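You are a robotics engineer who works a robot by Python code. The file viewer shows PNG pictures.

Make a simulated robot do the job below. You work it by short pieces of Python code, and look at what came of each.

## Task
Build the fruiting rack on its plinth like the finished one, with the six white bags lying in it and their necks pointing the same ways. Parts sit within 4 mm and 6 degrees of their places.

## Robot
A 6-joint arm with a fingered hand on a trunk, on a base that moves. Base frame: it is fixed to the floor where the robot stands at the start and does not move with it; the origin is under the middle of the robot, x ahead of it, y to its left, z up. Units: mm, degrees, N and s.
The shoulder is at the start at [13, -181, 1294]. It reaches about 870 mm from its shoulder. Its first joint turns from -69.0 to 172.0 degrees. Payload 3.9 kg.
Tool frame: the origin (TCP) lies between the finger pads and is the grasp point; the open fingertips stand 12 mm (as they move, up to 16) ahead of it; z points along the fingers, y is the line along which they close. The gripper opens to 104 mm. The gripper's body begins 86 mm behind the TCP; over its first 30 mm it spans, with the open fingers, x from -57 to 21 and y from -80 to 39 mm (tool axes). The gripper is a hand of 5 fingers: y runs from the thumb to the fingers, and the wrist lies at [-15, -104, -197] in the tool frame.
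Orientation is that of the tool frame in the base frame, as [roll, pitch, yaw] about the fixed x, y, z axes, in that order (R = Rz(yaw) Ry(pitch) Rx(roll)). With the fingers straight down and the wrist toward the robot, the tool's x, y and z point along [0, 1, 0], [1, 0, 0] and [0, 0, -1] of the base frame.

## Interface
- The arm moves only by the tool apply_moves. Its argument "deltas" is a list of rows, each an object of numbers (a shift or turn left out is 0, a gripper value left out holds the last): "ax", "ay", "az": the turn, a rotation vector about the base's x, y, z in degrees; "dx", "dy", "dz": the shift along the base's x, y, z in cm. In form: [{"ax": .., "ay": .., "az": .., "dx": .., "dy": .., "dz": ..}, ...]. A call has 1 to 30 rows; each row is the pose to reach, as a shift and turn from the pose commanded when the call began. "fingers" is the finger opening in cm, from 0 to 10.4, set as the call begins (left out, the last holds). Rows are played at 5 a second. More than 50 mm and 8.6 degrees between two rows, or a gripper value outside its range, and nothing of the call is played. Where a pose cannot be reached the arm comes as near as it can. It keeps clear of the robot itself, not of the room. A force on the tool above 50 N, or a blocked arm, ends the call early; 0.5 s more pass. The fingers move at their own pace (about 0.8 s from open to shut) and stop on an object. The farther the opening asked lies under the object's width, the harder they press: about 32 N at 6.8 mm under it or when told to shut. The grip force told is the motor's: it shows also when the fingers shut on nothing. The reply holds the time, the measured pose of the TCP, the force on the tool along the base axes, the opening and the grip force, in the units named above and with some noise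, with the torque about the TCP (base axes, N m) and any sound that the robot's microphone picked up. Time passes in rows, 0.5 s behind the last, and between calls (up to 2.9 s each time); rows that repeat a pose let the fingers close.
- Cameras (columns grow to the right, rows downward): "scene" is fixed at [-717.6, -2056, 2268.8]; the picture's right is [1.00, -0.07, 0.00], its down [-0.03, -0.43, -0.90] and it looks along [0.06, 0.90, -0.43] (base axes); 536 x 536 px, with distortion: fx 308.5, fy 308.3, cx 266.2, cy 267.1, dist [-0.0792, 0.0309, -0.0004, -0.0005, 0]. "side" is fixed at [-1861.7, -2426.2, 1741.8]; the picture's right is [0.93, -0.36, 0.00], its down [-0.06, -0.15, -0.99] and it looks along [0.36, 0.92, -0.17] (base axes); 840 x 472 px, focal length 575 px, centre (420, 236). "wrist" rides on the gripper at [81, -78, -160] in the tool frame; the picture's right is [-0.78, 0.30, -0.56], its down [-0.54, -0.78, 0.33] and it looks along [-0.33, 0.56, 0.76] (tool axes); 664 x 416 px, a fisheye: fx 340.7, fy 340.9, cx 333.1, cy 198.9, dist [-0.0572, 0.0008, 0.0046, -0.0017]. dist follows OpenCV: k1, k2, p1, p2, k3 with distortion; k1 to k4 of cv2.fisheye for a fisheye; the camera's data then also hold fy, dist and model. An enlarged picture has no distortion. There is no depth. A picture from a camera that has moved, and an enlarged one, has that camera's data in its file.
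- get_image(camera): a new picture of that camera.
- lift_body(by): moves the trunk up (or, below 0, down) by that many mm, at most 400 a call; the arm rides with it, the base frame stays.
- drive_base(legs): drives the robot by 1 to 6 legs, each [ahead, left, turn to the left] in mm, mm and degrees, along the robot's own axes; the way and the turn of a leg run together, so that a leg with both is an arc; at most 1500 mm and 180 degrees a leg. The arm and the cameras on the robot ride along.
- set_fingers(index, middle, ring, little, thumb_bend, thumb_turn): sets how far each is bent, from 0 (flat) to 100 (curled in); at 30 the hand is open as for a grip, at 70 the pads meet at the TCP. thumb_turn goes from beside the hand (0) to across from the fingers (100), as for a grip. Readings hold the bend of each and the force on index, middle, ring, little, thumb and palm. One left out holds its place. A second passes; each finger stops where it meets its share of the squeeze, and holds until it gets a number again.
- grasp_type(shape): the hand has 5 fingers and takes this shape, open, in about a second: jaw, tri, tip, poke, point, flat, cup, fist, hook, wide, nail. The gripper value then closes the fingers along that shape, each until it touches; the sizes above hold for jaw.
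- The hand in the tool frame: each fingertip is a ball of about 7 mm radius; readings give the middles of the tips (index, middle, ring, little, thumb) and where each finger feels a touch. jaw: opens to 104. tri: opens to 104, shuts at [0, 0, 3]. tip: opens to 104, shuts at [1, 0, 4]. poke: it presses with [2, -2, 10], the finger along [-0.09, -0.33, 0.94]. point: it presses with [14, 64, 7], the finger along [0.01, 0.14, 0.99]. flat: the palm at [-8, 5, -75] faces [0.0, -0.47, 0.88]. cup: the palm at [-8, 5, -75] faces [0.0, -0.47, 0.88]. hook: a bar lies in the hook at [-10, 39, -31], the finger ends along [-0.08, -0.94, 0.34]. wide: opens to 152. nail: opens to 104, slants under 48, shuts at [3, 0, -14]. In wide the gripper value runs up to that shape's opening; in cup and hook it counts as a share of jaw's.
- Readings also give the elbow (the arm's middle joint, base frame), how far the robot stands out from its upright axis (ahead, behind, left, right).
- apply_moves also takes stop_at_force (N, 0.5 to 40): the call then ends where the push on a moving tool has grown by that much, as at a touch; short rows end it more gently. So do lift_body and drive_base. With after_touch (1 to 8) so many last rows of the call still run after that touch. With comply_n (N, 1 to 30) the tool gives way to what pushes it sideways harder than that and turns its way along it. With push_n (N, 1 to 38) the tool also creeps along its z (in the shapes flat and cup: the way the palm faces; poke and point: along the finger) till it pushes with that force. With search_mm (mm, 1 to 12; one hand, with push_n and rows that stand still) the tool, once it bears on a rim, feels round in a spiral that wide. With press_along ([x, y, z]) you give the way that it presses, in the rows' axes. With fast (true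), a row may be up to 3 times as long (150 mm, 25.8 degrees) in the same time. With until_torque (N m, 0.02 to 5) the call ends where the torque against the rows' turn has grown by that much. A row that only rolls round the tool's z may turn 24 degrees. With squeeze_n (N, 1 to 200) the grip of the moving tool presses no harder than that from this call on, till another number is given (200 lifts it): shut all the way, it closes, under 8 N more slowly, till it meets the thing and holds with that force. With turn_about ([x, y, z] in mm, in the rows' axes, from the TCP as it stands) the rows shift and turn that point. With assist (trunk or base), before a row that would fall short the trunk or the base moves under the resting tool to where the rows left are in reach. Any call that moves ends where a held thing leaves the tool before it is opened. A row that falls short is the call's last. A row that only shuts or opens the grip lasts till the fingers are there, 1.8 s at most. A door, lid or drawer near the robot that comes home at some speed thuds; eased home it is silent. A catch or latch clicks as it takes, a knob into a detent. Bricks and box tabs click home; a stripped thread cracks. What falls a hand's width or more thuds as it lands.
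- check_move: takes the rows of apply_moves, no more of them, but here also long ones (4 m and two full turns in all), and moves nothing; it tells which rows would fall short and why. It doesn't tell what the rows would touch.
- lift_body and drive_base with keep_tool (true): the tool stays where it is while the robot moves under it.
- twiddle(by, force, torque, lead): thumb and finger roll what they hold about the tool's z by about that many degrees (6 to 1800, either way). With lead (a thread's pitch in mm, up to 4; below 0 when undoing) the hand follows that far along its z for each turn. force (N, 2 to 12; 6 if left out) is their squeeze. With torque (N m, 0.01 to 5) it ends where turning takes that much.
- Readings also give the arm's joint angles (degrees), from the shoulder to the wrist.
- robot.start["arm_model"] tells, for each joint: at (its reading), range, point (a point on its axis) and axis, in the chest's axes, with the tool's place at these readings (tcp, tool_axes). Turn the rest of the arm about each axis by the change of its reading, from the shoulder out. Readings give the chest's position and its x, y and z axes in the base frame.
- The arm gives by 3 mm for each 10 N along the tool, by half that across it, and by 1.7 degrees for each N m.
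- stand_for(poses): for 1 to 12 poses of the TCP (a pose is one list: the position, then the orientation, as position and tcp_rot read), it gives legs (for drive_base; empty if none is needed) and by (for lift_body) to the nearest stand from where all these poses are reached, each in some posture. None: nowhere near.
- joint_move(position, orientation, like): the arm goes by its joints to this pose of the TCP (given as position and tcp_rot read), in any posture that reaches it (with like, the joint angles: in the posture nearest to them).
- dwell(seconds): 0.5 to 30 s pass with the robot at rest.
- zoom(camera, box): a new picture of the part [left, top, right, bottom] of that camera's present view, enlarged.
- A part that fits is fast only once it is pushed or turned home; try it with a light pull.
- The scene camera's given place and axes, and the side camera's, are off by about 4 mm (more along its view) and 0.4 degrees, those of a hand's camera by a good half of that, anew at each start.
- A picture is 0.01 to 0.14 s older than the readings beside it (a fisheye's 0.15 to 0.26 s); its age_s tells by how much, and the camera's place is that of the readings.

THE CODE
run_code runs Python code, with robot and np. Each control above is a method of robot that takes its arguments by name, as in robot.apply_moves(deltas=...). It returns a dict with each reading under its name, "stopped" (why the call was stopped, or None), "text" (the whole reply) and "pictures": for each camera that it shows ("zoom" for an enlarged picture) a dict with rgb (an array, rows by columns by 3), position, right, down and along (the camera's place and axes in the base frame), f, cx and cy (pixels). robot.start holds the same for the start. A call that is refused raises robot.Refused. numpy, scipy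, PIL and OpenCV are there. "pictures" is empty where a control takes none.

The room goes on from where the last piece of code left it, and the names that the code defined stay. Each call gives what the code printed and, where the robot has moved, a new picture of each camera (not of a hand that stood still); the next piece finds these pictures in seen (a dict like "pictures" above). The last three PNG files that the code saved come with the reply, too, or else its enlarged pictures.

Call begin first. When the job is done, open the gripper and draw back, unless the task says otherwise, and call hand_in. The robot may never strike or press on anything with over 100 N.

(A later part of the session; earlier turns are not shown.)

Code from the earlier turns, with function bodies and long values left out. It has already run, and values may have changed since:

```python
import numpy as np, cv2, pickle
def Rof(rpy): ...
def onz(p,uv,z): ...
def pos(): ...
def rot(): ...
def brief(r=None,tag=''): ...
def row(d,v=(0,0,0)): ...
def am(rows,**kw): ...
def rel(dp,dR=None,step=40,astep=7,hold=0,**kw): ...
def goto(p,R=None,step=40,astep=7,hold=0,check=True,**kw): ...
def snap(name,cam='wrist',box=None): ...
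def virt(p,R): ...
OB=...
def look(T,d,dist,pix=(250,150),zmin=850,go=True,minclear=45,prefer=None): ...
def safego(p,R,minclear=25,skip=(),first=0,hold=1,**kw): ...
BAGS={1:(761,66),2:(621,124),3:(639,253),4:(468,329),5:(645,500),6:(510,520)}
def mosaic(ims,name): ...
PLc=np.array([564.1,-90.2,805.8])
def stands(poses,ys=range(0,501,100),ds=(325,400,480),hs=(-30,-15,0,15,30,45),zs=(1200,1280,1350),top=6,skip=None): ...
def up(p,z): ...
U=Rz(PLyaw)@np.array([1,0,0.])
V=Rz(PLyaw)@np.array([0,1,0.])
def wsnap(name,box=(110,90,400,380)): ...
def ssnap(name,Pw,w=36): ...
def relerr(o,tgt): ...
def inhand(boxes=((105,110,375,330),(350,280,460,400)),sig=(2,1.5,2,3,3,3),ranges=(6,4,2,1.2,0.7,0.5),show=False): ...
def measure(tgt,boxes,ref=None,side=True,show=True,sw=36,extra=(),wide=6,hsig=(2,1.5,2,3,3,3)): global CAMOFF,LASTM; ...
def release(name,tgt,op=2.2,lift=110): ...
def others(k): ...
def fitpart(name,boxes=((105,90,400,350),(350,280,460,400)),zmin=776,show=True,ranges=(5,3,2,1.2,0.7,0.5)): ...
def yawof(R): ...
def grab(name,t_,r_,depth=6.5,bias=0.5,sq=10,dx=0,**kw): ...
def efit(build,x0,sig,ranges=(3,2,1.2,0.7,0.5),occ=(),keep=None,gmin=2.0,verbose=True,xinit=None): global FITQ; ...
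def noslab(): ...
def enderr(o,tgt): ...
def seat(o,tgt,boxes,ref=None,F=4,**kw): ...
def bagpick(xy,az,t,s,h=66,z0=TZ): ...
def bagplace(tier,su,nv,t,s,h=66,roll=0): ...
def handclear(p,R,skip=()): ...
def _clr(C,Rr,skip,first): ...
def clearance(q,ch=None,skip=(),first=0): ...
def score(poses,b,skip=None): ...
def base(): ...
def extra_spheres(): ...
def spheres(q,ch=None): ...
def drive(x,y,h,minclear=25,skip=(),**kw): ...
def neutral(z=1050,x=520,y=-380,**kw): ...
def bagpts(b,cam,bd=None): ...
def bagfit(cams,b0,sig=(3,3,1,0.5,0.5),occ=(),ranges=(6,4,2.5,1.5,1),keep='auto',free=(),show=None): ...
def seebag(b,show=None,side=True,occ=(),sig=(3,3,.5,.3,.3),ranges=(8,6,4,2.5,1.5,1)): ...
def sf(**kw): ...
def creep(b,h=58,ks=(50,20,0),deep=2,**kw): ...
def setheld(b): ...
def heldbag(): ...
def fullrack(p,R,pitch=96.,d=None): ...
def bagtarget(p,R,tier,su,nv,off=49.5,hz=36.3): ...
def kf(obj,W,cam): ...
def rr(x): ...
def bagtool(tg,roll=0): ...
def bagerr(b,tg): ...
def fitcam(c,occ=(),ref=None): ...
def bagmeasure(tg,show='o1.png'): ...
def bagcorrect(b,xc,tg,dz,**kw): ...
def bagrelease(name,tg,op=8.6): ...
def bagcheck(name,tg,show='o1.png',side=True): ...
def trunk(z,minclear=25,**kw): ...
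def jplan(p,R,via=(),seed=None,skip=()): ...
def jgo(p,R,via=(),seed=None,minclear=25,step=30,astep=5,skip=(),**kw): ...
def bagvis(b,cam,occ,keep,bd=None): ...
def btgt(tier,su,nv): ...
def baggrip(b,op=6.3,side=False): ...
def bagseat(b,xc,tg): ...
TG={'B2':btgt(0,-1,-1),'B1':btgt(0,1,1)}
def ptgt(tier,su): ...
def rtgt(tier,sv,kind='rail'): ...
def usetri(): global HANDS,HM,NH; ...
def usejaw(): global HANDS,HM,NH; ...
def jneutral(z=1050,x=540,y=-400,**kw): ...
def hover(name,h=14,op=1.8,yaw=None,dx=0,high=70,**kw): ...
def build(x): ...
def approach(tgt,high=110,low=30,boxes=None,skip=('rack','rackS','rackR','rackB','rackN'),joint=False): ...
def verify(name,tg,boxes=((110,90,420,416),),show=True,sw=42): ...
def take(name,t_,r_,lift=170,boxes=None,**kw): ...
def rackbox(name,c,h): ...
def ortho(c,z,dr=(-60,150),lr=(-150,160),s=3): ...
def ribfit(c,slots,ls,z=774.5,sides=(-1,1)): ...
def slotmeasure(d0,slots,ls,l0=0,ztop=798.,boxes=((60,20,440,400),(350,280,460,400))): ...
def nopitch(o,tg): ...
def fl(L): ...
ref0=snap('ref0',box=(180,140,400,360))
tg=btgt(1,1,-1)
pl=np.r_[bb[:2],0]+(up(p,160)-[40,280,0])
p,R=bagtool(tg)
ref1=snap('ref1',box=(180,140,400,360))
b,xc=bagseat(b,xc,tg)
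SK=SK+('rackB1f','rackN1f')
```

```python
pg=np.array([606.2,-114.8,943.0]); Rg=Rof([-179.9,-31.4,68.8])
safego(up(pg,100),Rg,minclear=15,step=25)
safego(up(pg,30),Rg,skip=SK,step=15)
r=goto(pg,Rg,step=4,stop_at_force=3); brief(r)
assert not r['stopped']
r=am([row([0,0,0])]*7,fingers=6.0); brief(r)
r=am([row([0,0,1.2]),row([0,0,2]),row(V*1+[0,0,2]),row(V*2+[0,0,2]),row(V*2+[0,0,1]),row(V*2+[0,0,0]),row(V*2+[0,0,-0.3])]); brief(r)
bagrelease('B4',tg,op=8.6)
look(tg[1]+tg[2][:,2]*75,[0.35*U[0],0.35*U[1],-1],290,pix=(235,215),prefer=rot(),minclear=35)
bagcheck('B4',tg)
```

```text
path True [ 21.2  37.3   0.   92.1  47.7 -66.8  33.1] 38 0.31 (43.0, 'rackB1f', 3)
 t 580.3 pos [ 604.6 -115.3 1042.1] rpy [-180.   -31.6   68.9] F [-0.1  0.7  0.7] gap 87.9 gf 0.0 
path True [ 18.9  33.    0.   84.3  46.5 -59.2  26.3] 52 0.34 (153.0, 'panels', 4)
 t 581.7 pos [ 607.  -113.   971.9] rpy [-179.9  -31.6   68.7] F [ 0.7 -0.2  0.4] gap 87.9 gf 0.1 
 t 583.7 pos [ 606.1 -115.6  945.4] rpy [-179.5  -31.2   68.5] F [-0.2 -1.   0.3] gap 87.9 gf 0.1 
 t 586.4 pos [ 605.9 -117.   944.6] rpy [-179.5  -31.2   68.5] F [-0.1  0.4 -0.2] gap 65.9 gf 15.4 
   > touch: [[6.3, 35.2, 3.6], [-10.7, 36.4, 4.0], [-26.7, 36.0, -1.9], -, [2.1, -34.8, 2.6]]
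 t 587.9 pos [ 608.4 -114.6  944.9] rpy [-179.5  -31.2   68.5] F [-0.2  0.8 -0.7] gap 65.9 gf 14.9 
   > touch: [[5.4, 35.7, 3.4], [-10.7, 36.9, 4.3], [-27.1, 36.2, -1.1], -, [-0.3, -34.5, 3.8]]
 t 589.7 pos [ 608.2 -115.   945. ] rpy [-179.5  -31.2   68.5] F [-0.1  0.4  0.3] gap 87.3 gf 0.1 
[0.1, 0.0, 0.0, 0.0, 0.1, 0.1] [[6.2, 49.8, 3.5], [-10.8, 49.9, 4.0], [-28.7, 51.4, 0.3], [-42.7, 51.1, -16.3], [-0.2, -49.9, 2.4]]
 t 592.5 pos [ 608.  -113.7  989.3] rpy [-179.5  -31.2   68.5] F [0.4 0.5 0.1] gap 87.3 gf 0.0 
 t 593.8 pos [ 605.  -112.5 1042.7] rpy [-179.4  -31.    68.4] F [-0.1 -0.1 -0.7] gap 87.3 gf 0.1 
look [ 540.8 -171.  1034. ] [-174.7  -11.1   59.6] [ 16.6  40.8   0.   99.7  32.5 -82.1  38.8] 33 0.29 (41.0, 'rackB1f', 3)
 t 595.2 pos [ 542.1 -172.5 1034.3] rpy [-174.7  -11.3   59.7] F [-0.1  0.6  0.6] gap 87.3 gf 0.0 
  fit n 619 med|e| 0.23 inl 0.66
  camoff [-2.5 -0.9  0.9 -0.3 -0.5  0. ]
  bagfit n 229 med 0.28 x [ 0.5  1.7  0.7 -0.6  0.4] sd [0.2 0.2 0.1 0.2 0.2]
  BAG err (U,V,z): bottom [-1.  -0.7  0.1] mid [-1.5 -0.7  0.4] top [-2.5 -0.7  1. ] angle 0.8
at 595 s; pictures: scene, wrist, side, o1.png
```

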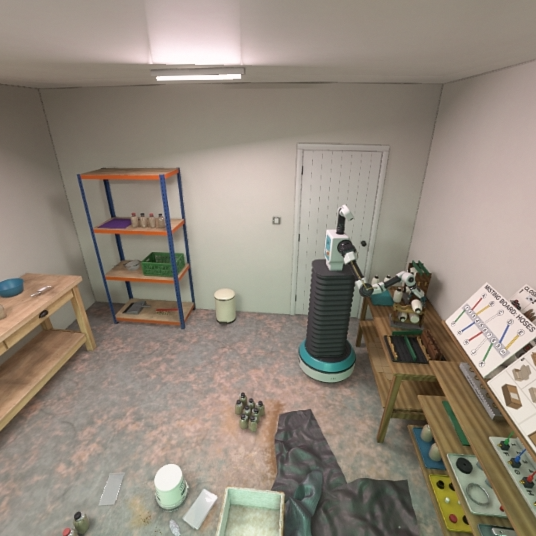

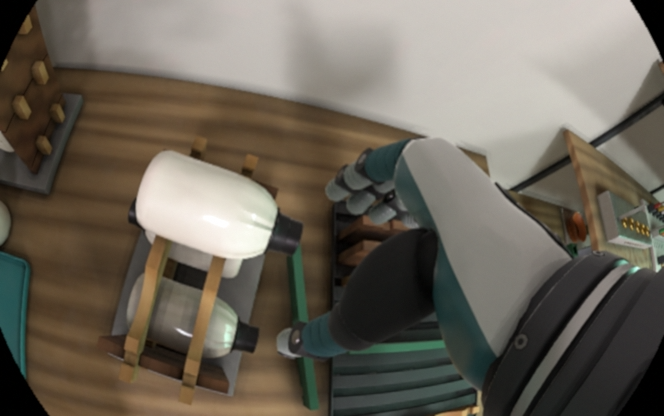

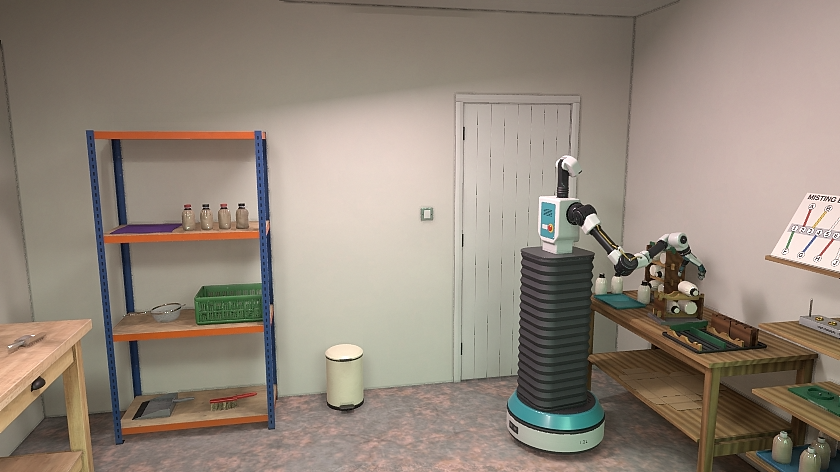

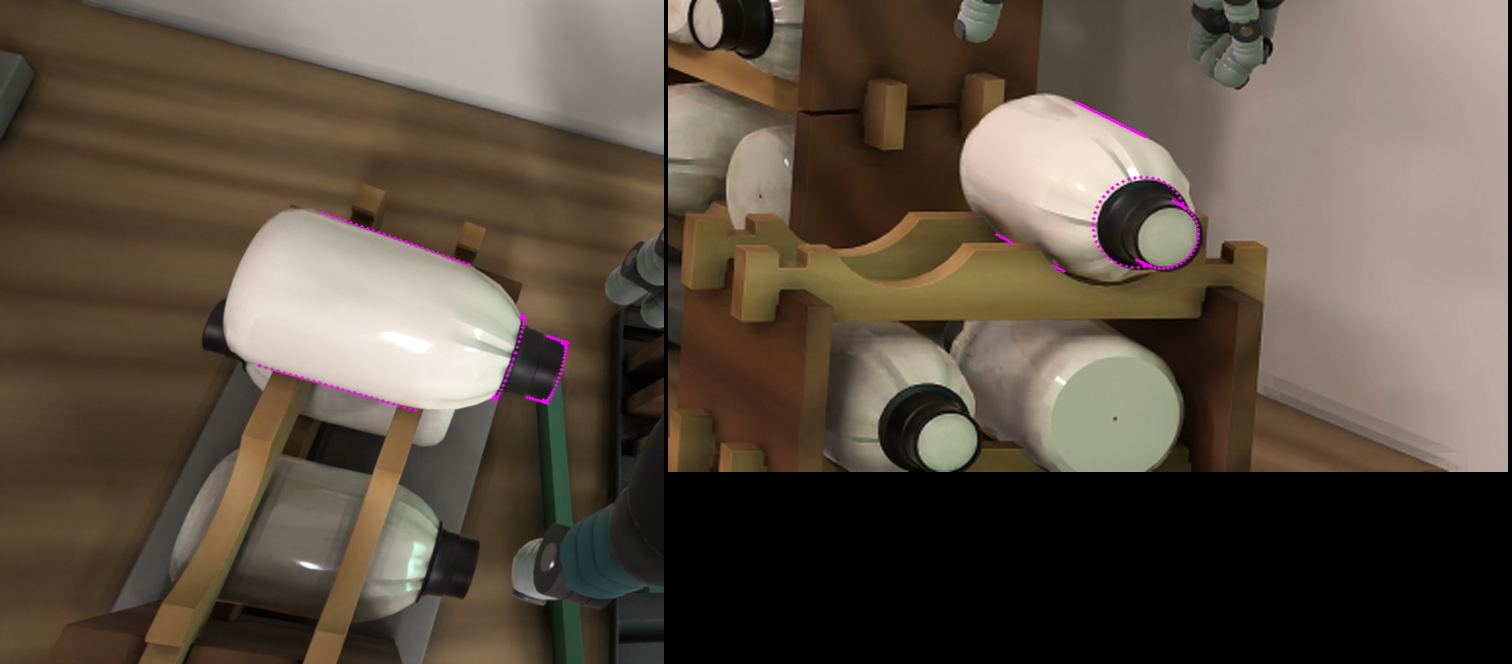

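```python
for name,xy in(('bag3',BAGS[3]),('bag5',BAGS[5]),('bag6',BAGS[6])):
    for s in(1,-1):
        out=[]
        for az in range(-120,121,15):
            p,R=bagpick(xy,az,35 if s>0 else 30,s,h=57); out.append(int(min(handclear(p-R[:,2]*k,R,skip=(name,))[0] for k in(0,45,95))))
        print(name,s,out)
print(list(range(-120,121,15)))
for name,xy,s,azs in(('bag6',BAGS[6],1,(-30,0,30,45,60)),('bag3',BAGS[3],1,(15,30,45))):
    for az in azs:
        p,R=bagpick(xy,az,35,s,h=57); poses=[(p-R[:,2]*95,R),(p,R),(up(p,200),R)]
        print(name,s,az,fl(stands(poses,ys=(400,500,600,700,800),ds=(330,430,530),hs=(-30,-15,0,15,30),zs=(1100,1200,1300),skip=(name,),top=3)))
```

```text
bag3 1 [-86, -49, -31, -4, -23, 3, 12, 12, 17, 25, 10, 0, -5, -17, -22, -35, -50]
bag3 -1 [-42, -28, -15, -11, -4, 5, 17, 30, 34, 30, 16, -14, -19, -12, -19, -47, -84]
bag5 1 [25, 25, 22, 12, -5, -18, -33, -38, -42, -45, -29, 5, 20, 24, 0, -39, -45]
bag5 -1 [41, 34, 31, 18, -5, -34, -36, -30, -36, -27, -11, 0, -22, -51, -80, -110, -82]
bag6 1 [20, 25, 25, 25, 25, 16, 14, 12, 12, 12, 12, 12, 12, 12, 17, 12, -5]
bag6 -1 [14, 23, 33, 35, 37, 36, 36, 36, 36, 36, 36, 30, 30, 30, -4, -25, -43]
[-120, -105, -90, -75, -60, -45, -30, -15, 0, 15, 30, 45, 60, 75, 90, 105, 120]
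bag6 1 -30 [(3, -70, 800, 15, 1200), (2, -70, 800, 15, 1100)]
bag6 1 0 [(19, -70, 800, 15, 1200), (16, -70, 800, 15, 1300), (14, 31, 800, 15, 1300)]
bag6 1 30 [(19, -104, 600, 30, 1200), (18, -104, 600, 30, 1300), (17, -70, 800, 0, 1100)]
bag6 1 45 [(24, -70, 800, 0, 1200), (23, -70, 800, 0, 1100), (21, -70, 800, 0, 1300)]
bag6 1 60 [(27, -70, 800, 0, 1200), (26, -70, 800, 0, 1100), (22, -70, 800, 0, 1300)]
bag3 1 15 [(30, 133, 800, -15, 1200), (29, 14, 700, 0, 1200), (27, -138, 400, 30, 1200)]
bag3 1 30 [(29, -138, 400, 30, 1200), (29, -20, 500, 15, 1200), (28, -87, 700, 0, 1100)]
bag3 1 45 [(29, -3, 600, 0, 1200), (28, 116, 700, -15, 1200), (27, -138, 400, 30, 1200)]
at 595 s; pictures: none, as the robot has not moved
```

```python
p,R=bagpick(BAGS[3],15,35,1,h=57); poses=[(up(p-R[:,2]*110,90),R),(p-R[:,2]*95,R),(p,R),(up(p,200),R)]
L=fl(stands(poses,ys=(450,500,550,600,650),ds=(380,430,480,530),hs=(5,15,25),zs=(1200,1260),skip=('bag3',),top=6)); print(L)
brief(rel([0,0,90],step=25,fingers=10))
jneutral(z=1150,x=480,y=-400)
st=L[0]; drive(*st[1:4]); trunk(st[4])
Q,cl=jplan(up(p-R[:,2]*110,70),R)
```

```text
[(28, -62, 550, 15, 1200), (27, -121, 500, 25, 1200), (27, -130, 450, 25, 1200), (27, -79, 450, 25, 1200), (26, -11, 550, 15, 1260), (26, -45, 650, 5, 1200)]
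 t 596.3 pos [ 542.4 -174.9 1126.4] rpy [-174.7  -11.3   59.7] F [-0.9 -0.7  0.2] gap 94.6 gf 0.1 
jplan [ 22.8  48.6   0.  115.3  46.8 -93.   18.7] clear (141.0, 'rackB1f', 1) sv [0.2 0.2 0.2 0.2 0.2 0.2 0.2 0.2 0.2 0.2]
 t 598.3 pos [ 521.3 -131.1 1145.1] rpy [-179.7   -0.2   90. ] F [-0.6 -0.2  0.6] gap 94.6 gf 0.0 
[ 23.2  48.    0.  115.1  46.3 -93.7  18.2]
drive ((149.0, 'mneck', 3), 'move first')
 t 601.9 pos [ 502.7  278.3 1147.3] rpy [-179.7   -0.2  104.7] F [ 0.3  0.1 -0.4] gap 94.6 gf 0.1 
base [-64.3, 542.7, 14.6]
 t 604.3 pos [501.4 277.3 999.3] rpy [-179.8   -0.2  104.7] F [-0.3  0.4 -0.4] gap 94.6 gf 0.0 
chest [-75.3, 535.6, 1200.5] [-304.0, 153.0]
jplan [  4.7  34.6   0.  113.8 -13.6 -72.5 122.1] clear (65.0, 'bag3', 1) sv [0.1 0.2 0.2 0.2 0.2 0.2 0.2 0.2 0.2 0.3]
at 604 s; pictures: scene, wrist, side
```

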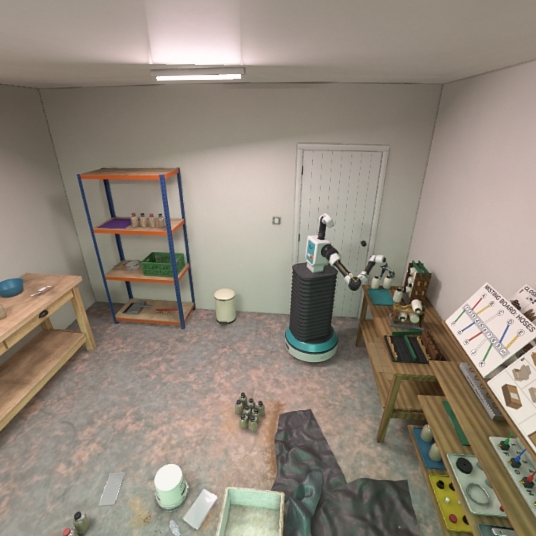

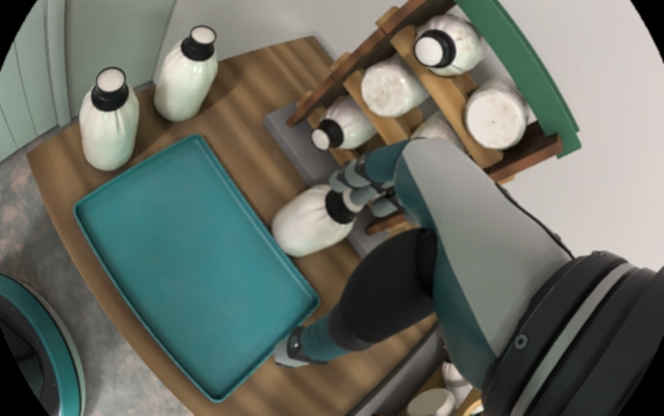

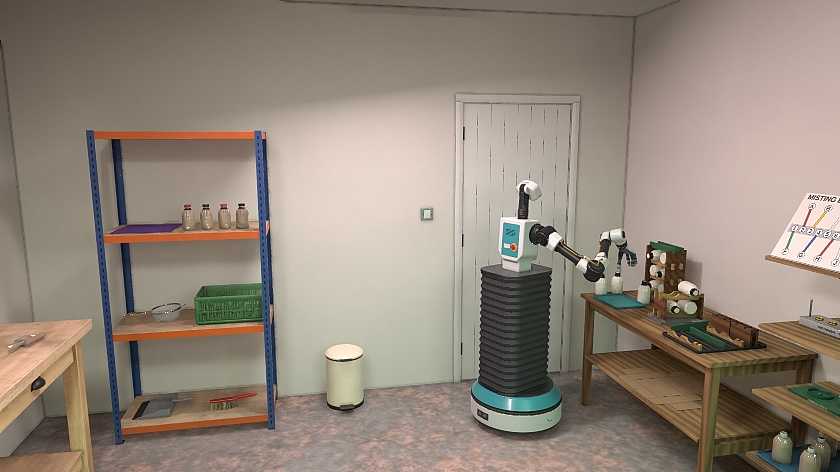

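```python
wv=wsnap('w0',(60,10,260,190))
for k,px in((6,(111,79)),(5,(203,35))):
    xy=onz(virt(pos(),rot()),px,763.3+136)[:2]
    s_=ssnap('k2',np.r_[xy,830],36); s_['occ']=[]
    bk=bagfit([wv,s_],('bag',np.r_[xy,763.3],np.eye(3)),sig=(4,4,1,.3,.3),ranges=(8,6,4,2.5,1.5,1)); print(k,xy,bk[1])
    BAGS[k]=tuple(bk[1][:2]); OB['bag%d'%k]=([bk[1][0],bk[1][1],832],0,[35,35,69])
jgo(up(p-R[:,2]*110,70),R)
b=seebag(('bag',np.r_[BAGS[3],763.3],np.eye(3)),side=False,show='o1.png',sig=(5,5,1,.3,.3),ranges=(12,8,6,4,2.5,1.5,1))
```

```text
bagfit n 186 med 0.28 x [ 0.5  0.6 -1.3  0.   0.2] sd [0.2 0.3 0.2 0.2 0.2]
6 [523.9 508.3] [524.2 508.9 762. ]
  bagfit n 220 med 0.28 x [ 3.8  1.4 -1.6  0.2  0.2] sd [0.3 0.3 0.2 0.2 0.2]
5 [642.6 502.7] [646.2 504.4 761.7]
jplan [  4.7  34.6   0.  113.8 -13.6 -72.5 122.1] clear (65.0, 'bag3', 1) sv [0.1 0.2 0.2 0.2 0.2 0.2 0.2 0.2 0.2 0.3]
 t 610.3 pos [555.1 241.1 951.9] rpy [174.2 -39.4  36. ] F [ 0.6 -0.5 -0.1] gap 94.6 gf 0.1 
[  8.8  39.8   0.  114.8   2.6 -75.9  97.6]
 t 611.7 pos [550.4 223.9 949.5] rpy [-180.   -55.2   15.1] F [ 0.3 -0.7  0.4] gap 94.6 gf 0.0 
[  4.3  34.5   0.  113.6 -14.  -71.8 122.4]
  bagfit n 121 med 0.18 x [ 3.6 -0.1  0.7  0.5 -0.2] sd [0.6 0.2 0.6 0.2 0.3]
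  bag [642.8 253.5 764. ] h60 in tool [-47.9  -4.  151. ]
at 612 s; pictures: scene, wrist, side, o1.png
```

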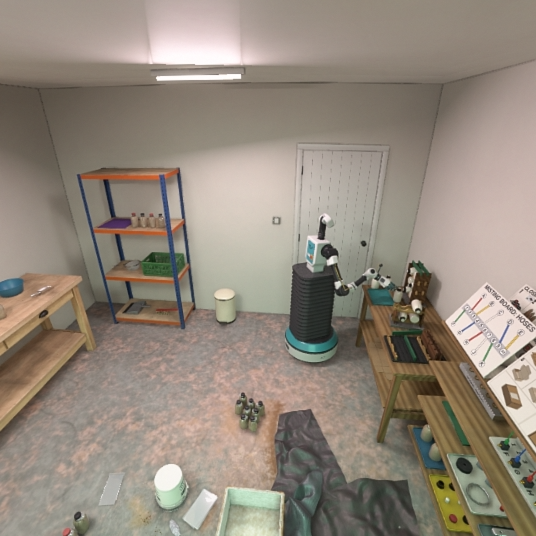

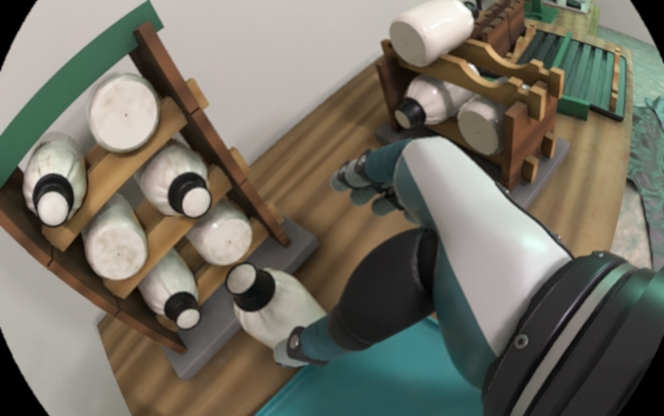

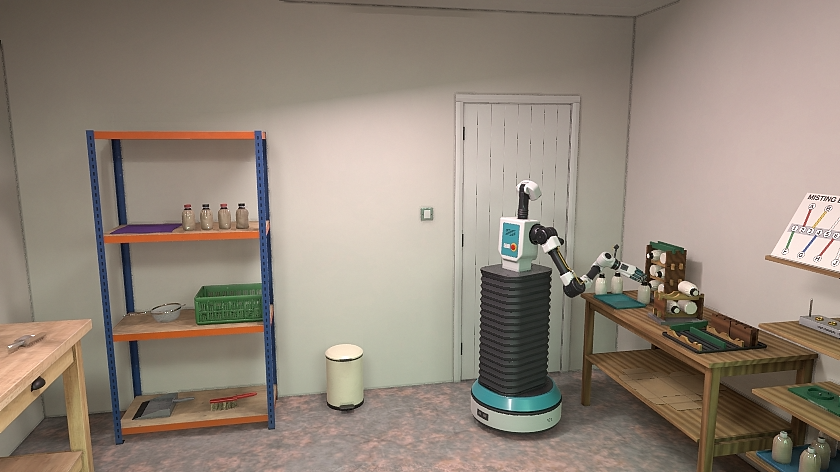

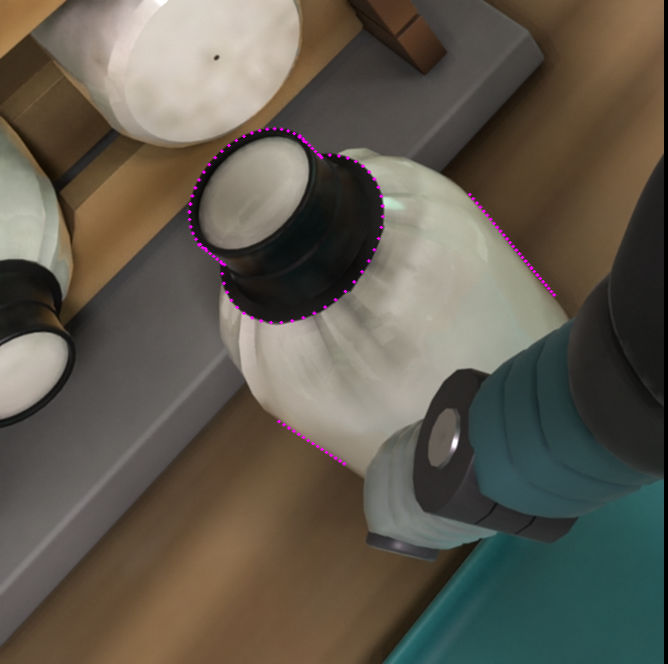

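```python
OB['bag3']=([b[1][0],b[1][1],832],0,[35,35,69])
p,R=bagpick(b[1][:2],15,35,1,h=57,z0=763)
safego(p-R[:,2]*95,R,step=15,hold=2,minclear=15)
b=seebag(b,side=False,sig=(2,2,1,.3,.3))
b=creep(b,h=57,ks=(55,25,0),deep=0,side=False)
```

```text
path True [  4.4  26.4   0.  100.5 -22.4 -59.  124.3] 37 0.36 (51.0, 'bag3', 1)
 t 613.2 pos [564.9 234.7 876.8] rpy [179.9 -55.2  15.3] F [ 0.3 -0.8 -0.1] gap 94.6 gf 0.0 
  bagfit n 132 med 0.12 x [-2.5  2.2 -0.6 -0.4 -0.1] sd [0.6 0.2 0.5 0.1 0.3]
  bag [640.5 255.2 763.3] h60 in tool [ 0.6  0.  94.5]
 t 615.3 pos [595.1 242.1 854.9] rpy [179.9 -55.2  15.3] F [0.2 0.3 1. ] gap 94.6 gf 0.0 
  bagfit n 130 med 0.18 x [ 2.1 -0.   0.8 -0.1  0.1] sd [0.5 0.2 0.3 0.2 0.4]
  bag [642.5 255.1 764.2] h60 in tool [ 2.7 -0.2 57.7]
 t 617.3 pos [620.  248.7 836.5] rpy [-179.8  -55.2   15. ] F [ 0.  -0.6 -0.5] gap 94.6 gf 0.2 
  bagfit n 109 med 0.11 x [-1.7 -0.5 -0.2 -0.  -0.2] sd [0.5 0.2 0.3 0.2 0.4]
  bag [641.1 254.5 764. ] h60 in tool [ 2.  -0.2 24.7]
 t 619.5 pos [637.  253.8 821.9] rpy [-179.9  -55.2   15.2] F [-0.6 -0.3  0.1] gap 94.6 gf 0.1 
  bagfit n 102 med 0.14 x [-0.9  0.5 -0.6 -0.1 -0.2] sd [0.5 0.3 0.3 0.3 0.4]
  bag [640.4 255.  763.4] h60 in tool [ 3.  -0.5  1.6]
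at 619 s; pictures: scene, wrist, side, o1.png
```

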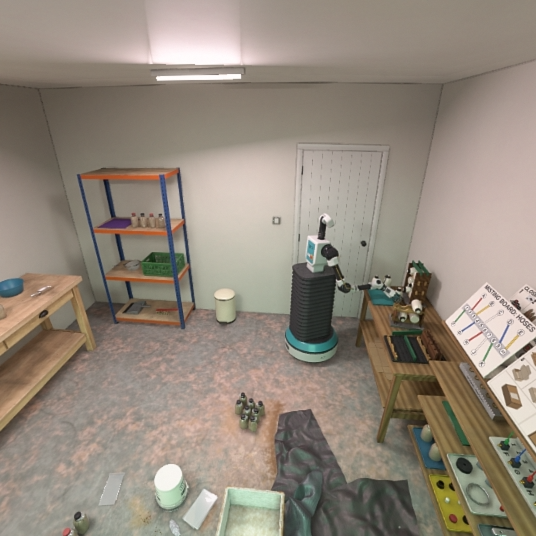

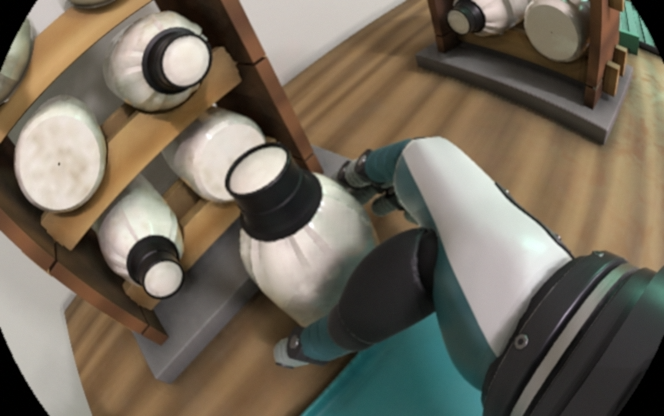

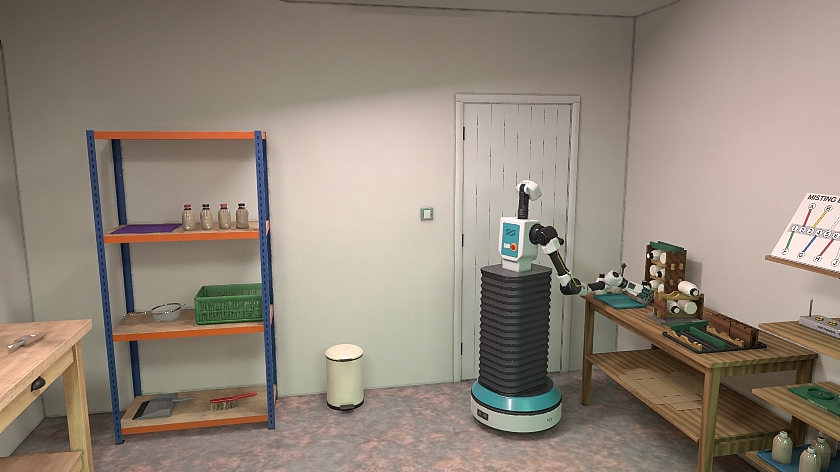

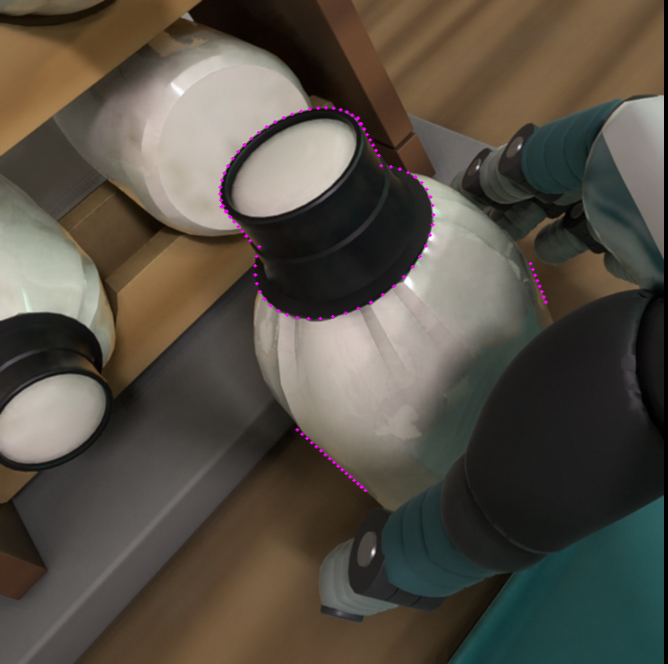

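```python
b=baggrip(b,op=6.3,side=False)
OB.pop('bag3')
safego(pos()+[-40,-10,30],rot(),step=12,minclear=5,skip=('teal','table','mplinth'))
safego(pos()+[-70,-20,130],rot(),step=20,minclear=15,skip=('teal','table'))
tg=btgt(1,-1,1); p,R=bagtool(tg)
print(fl(stands([(up(p,130),R),(p,R)],ys=(450,500,550,600),ds=(330,380,430),hs=(-15,-8,0,8),zs=(1350,),skip=SK,top=5)))
```

```text
t 622.4 pos [637.2 254.1 821.6] rpy [180.  -55.2  15.3] F [-0.4 -0.4  0.3] gap 66.8 gf 14.9 
   > touch: [[5.8, 36.1, 4.5], [-10.0, 37.8, 4.7], [-26.8, 33.3, 2.2], -, [1.3, -34.7, 3.7]]
[7.1, 4.9, 1.5, 0.0, 13.4, 0.1] [[5.8, 41.1, 4.5], [-11.3, 41.6, 3.7], [-27.6, 37.9, 0.7], [-41.4, 37.0, -11.9], [0.2, -40.1, 3.0]]
  bagfit n 100 med 0.10 x [ 0.5 -0.7 -0.4 -0.  -0.2] sd [0.8 0.4 0.4 0.4 0.7]
  bag [641.2 254.3 763. ] h60 in tool [2.9 0.5 1.7]
  held bottom [-45.8   0.8  36.6] axis [ 0.8 -0.  -0.6] h at TCP 58.6
 t 624.3 pos [637.7 253.9 842.6] rpy [180.  -55.1  15.2] F [ 0.2 -0.4 -2.1] gap 66.8 gf 14.6 
   > touch: [[6.8, 36.5, 3.8], [-9.9, 36.8, 5.0], [-26.3, 33.0, 2.2], -, [0.3, -34.9, 3.8]]
[-0.35, -0.01, -2.54] [-0.02, 0.0, 0.01] [7.1, 5.0, 1.5, 0.0, 13.7, 0.0]
  bagfit n 103 med 0.12 x [ 0.  -0.  -0.4  0.  -0.2] sd [0.8 0.4 0.4 0.4 0.7]
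  bag [641.9 254.1 783.7] h60 in tool [2.7 0.5 2. ]
  held bottom [-46.    0.9  37.1] axis [ 0.8 -0.  -0.6] h at TCP 59.0
path True [ 11.2  22.7   0.   93.1 -24.1 -56.3 121.3] 43 0.35 (33.0, 'mneck', 30)
 t 625.7 pos [596.8 243.2 872.6] rpy [-179.8  -55.1   15. ] F [-0.1  0.  -2.6] gap 66.8 gf 15.8 
   > touch: [[5.4, 36.9, 3.9], [-11.3, 37.2, 5.0], [-26.6, 32.6, 1.6], -, [-0.2, -35.4, 4.3]]
path True [  0.9  46.8   0.  123.   -5.6 -79.8 129.1] 21 0.15 (69.0, 'mneck', 30)
 t 628.2 pos [ 528.2  222.8 1001.2] rpy [-180.   -55.1   15. ] F [-0.1 -0.1 -2.7] gap 66.7 gf 15.5 
   > touch: [[5.7, 37.2, 4.3], [-11.6, 36.2, 4.4], [-26.9, 33.0, 1.9], -, [-0.5, -34.4, 4.0]]
[(36, 99, 600, -8, 1350), (35, 90, 550, -8, 1350), (35, 39, 550, 0, 1350), (33, -20, 500, 8, 1350), (33, 31, 500, 0, 1350)]
at 628 s; pictures: scene, wrist, side, o1.png
```

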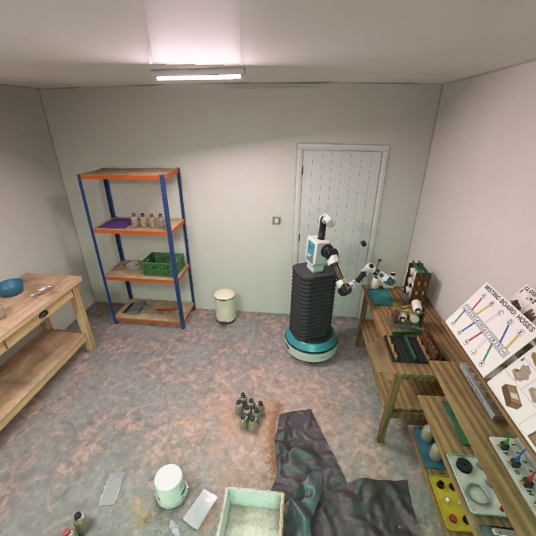

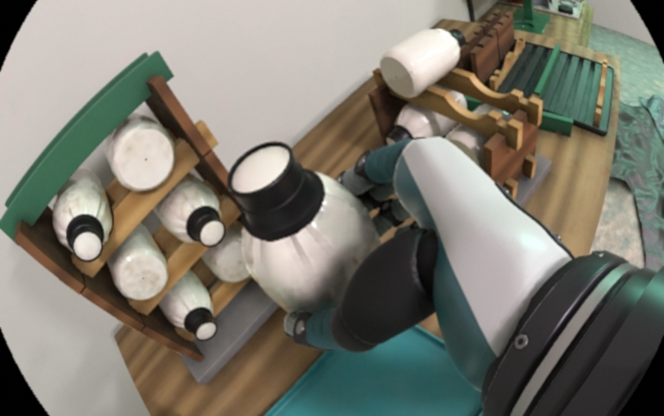

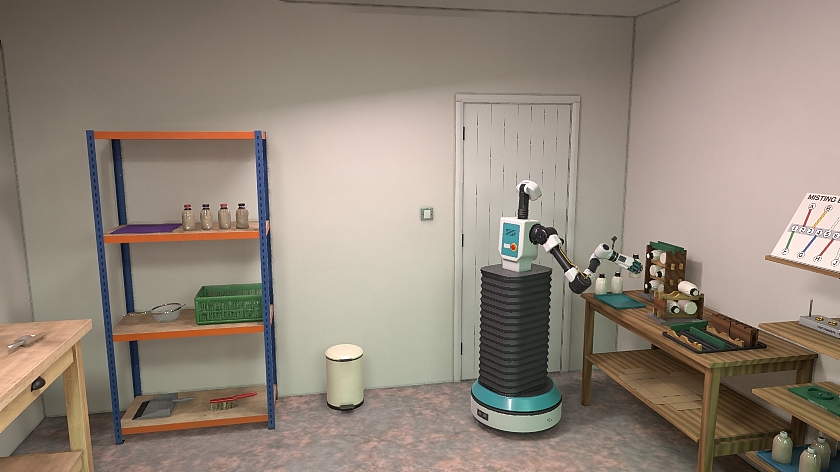

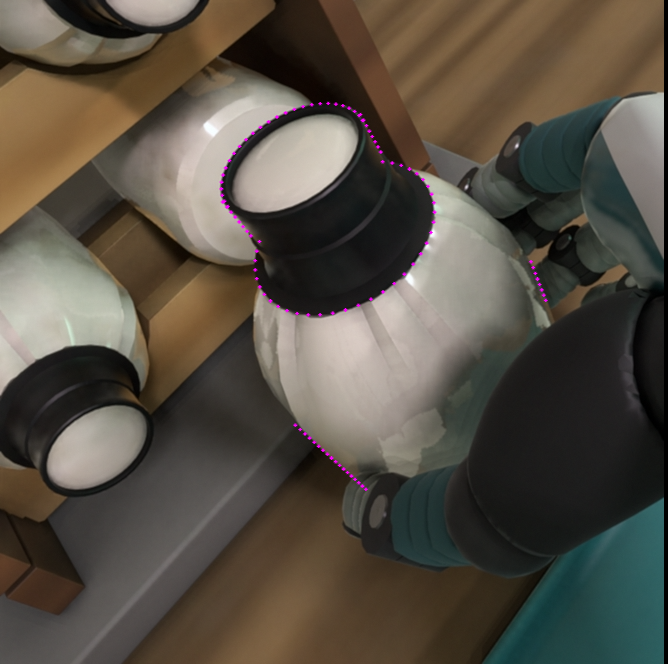

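```python
trunk(1350)
drive(31,500,0)
jgo(up(p,140),R)
safego(up(p,55),R,minclear=0,step=15,hold=2)
b,xc=bagmeasure(tg)
```

```text
t 630.6 pos [ 528.4  223.4 1150.8] rpy [-180.   -55.1   15. ] F [ 0.   0.8 -2.2] gap 66.7 gf 15.6 
   > touch: [[5.9, 37.0, 3.4], [-11.4, 37.4, 4.1], [-27.2, 33.0, 2.3], -, [0.6, -34.4, 3.4]]
chest [-91.5, 531.4, 1345.9] [-453.0, 4.0]
drive ((130.0, 'mneck', 30), 'turn first')
 t 633.5 pos [ 527.3   42.6 1152.3] rpy [-179.9  -55.1    0.6] F [-0.3  0.5 -2.6] gap 66.8 gf 14.6 
   > touch: [[6.4, 36.3, 4.2], [-10.0, 36.1, 5.1], [-25.8, 32.5, 2.4], -, [0.3, -34.7, 3.9]]
base [30.9, 497.4, 0.4]
jplan [ 25.8  33.6   0.   88.2  -7.  -83.7   0.3] clear (79.0, 'rackB1f', 30) sv [0.2 0.2 0.3 0.3 0.3 0.3 0.3 0.3 0.3 0.3]
 t 639.7 pos [ 529.7  -34.7 1089.5] rpy [164.1  12.1  45. ] F [ 0.6 -0.6 -2.8] gap 66.8 gf 15.2 
   > touch: [[6.0, 35.8, 4.2], [-9.5, 36.5, 5.4], [-25.7, 32.0, 2.2], -, [0.5, -35.0, 3.2]]
[ 20.   34.7   0.   97.5  -7.8 -83.4  35.8]
 t 643.2 pos [ 522.5  -68.9 1078.8] rpy [-179.9   35.5   69.6] F [-0.1  0.4 -2.7] gap 66.8 gf 15.1 
   > touch: [[5.8, 37.2, 4.5], [-9.6, 35.8, 5.6], [-25.3, 31.5, 3.1], -, [0.8, -35.0, 4.4]]
[ 25.7  33.7   0.   88.4  -7.  -83.8   0.6]
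path True [ 20.3  30.2   0.   80.7 -11.2 -72.1   5.6] 35 0.36 (6.0, 'rackB1f', 1)
 t 645.0 pos [523.  -64.3 999.1] rpy [-180.    35.8   69.5] F [ 0.6 -0.3 -2.2] gap 65.0 gf 9.6 
   > touch: [[6.0, 35.9, 3.4], [-10.3, 35.3, 4.2], [-25.2, 32.3, 3.8], -, [1.1, -34.7, 2.6]]
  fit n 735 med|e| 0.18 inl 0.76
  camoff [-1.8 -2.  -0.9 -0.2 -0.4  0.2]
  bagfit n 216 med 0.26 x [ 0.3 -1.1  0.1  0.8 -6.8] sd [0.2 0.1 0.2 0.2 0.2]
  held bottom [-40.9   3.2  43.1] axis [ 0.7 -0.  -0.7] h at TCP 59.4
  BAG err (U,V,z): bottom [ 2.5 -1.6 47.7] mid [ 1.5 -1.9 53.6] top [-0.1 -2.5 63.7] angle 6.8
at 645 s; pictures: scene, wrist, side, o1.png
```

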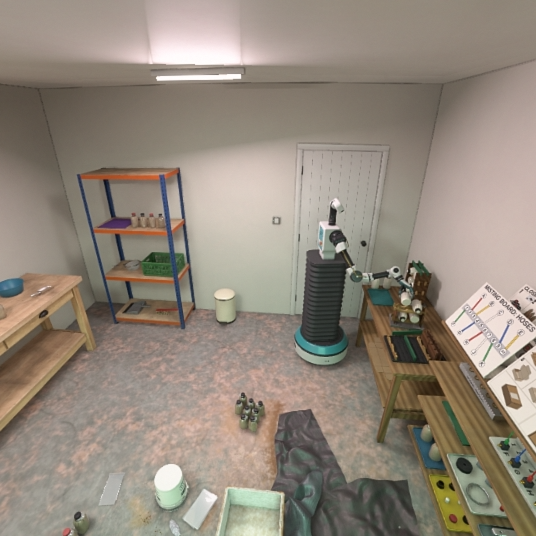

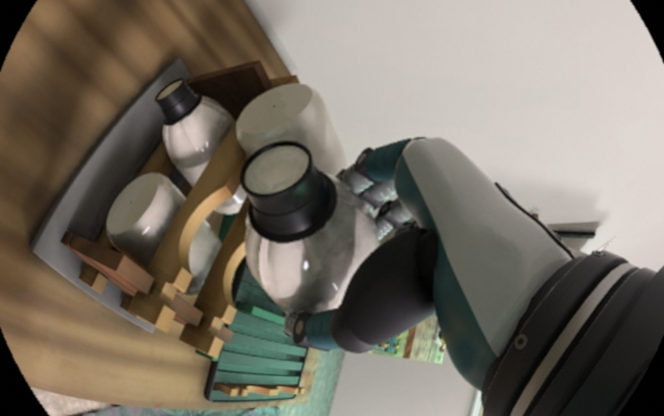

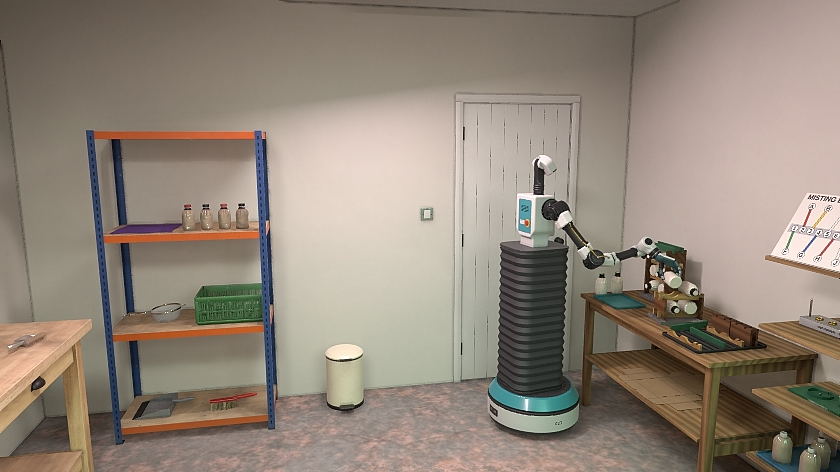

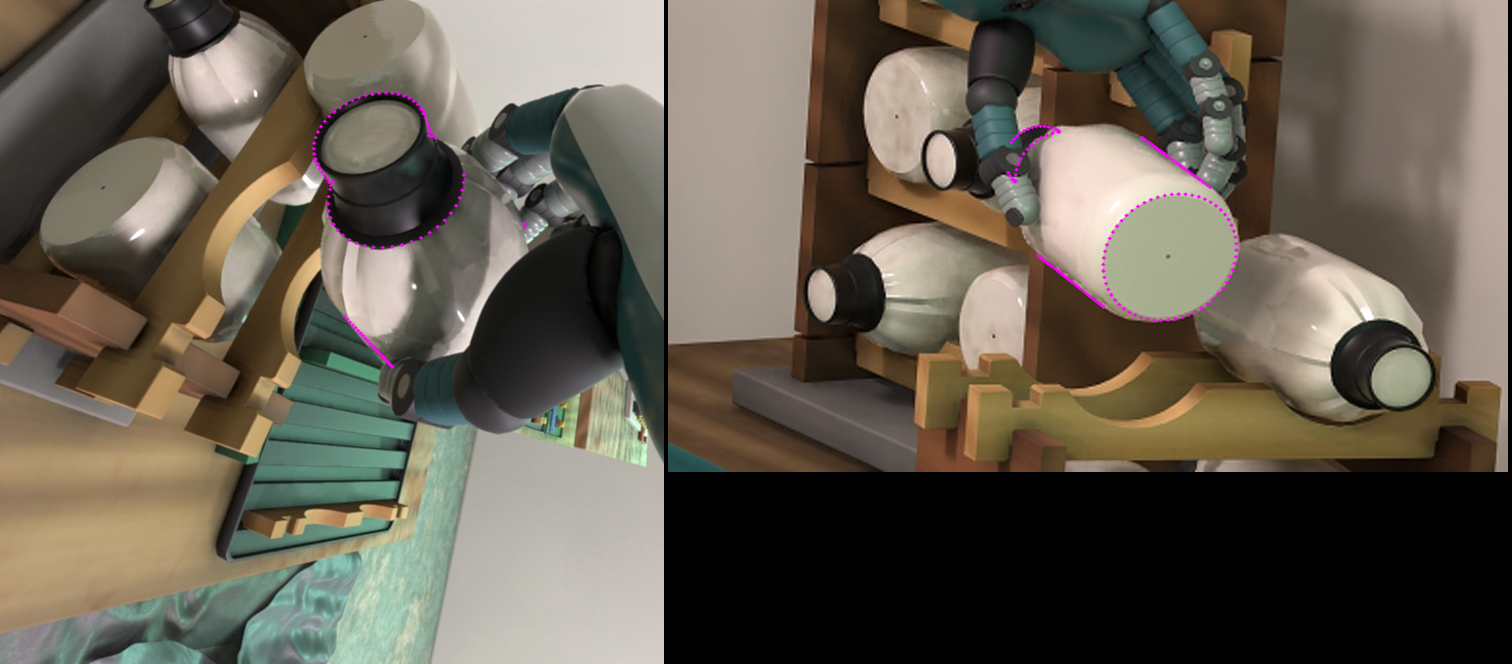

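```python
r=am([row([0,0,0])]*4,fingers=5.8); brief(r); print(r['finger forces'])
b,xc=bagmeasure(tg,None)
r=bagcorrect(b,xc,tg,32,stop_at_force=4)
b,xc=bagmeasure(tg)
```

```text
t 646.0 pos [523.  -64.4 999.4] rpy [-180.    35.8   69.5] F [ 0.5 -0.2 -2.1] gap 65.0 gf 15.0 
   > touch: [[6.0, 37.4, 4.4], [-9.4, 35.7, 3.5], [-24.6, 32.3, 3.3], -, [0.9, -35.8, 5.2]]
[7.9, 5.3, 1.3, 0.0, 14.1, 0.0]
  fit n 760 med|e| 0.19 inl 0.74
  camoff [-1.8 -2.1 -1.  -0.2 -0.4  0.2]
  bagfit n 219 med 0.25 x [ 0.2 -0.   0.  -0.1  0. ] sd [0.1 0.1 0.2 0.2 0.2]
  held bottom [-40.8   3.4  43.2] axis [ 0.7 -0.  -0.7] h at TCP 59.3
  BAG err (U,V,z): bottom [ 2.7 -1.7 47.8] mid [ 1.7 -2.1 53.6] top [-0.2 -2.7 63.7] angle 6.8
 t 647.6 pos [520.9 -60.6 976.3] rpy [179.8  42.6  68.2] F [ 0.9 -0.6 -3.9] gap 65.0 gf 14.8 
   > touch: [[5.9, 37.6, 4.6], [-10.6, 35.5, 3.7], [-24.7, 31.9, 2.9], -, [1.3, -34.9, 4.1]]
  fit n 700 med|e| 0.17 inl 0.75
  camoff [-1.5 -2.2 -0.3 -0.2 -0.4  0.2]
  bagfit n 219 med 0.25 x [ 0.7 -0.1 -0.5  0.3 -0.2] sd [0.1 0.1 0.2 0.2 0.2]
  held bottom [-40.5   3.4  44.3] axis [ 0.7 -0.  -0.7] h at TCP 59.9
  BAG err (U,V,z): bottom [-1.5 -0.3 31.4] mid [-1.3 -0.3 31.5] top [-0.8 -0.3 31.8] angle 0.3
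at 648 s; pictures: scene, wrist, side, o1.png
```

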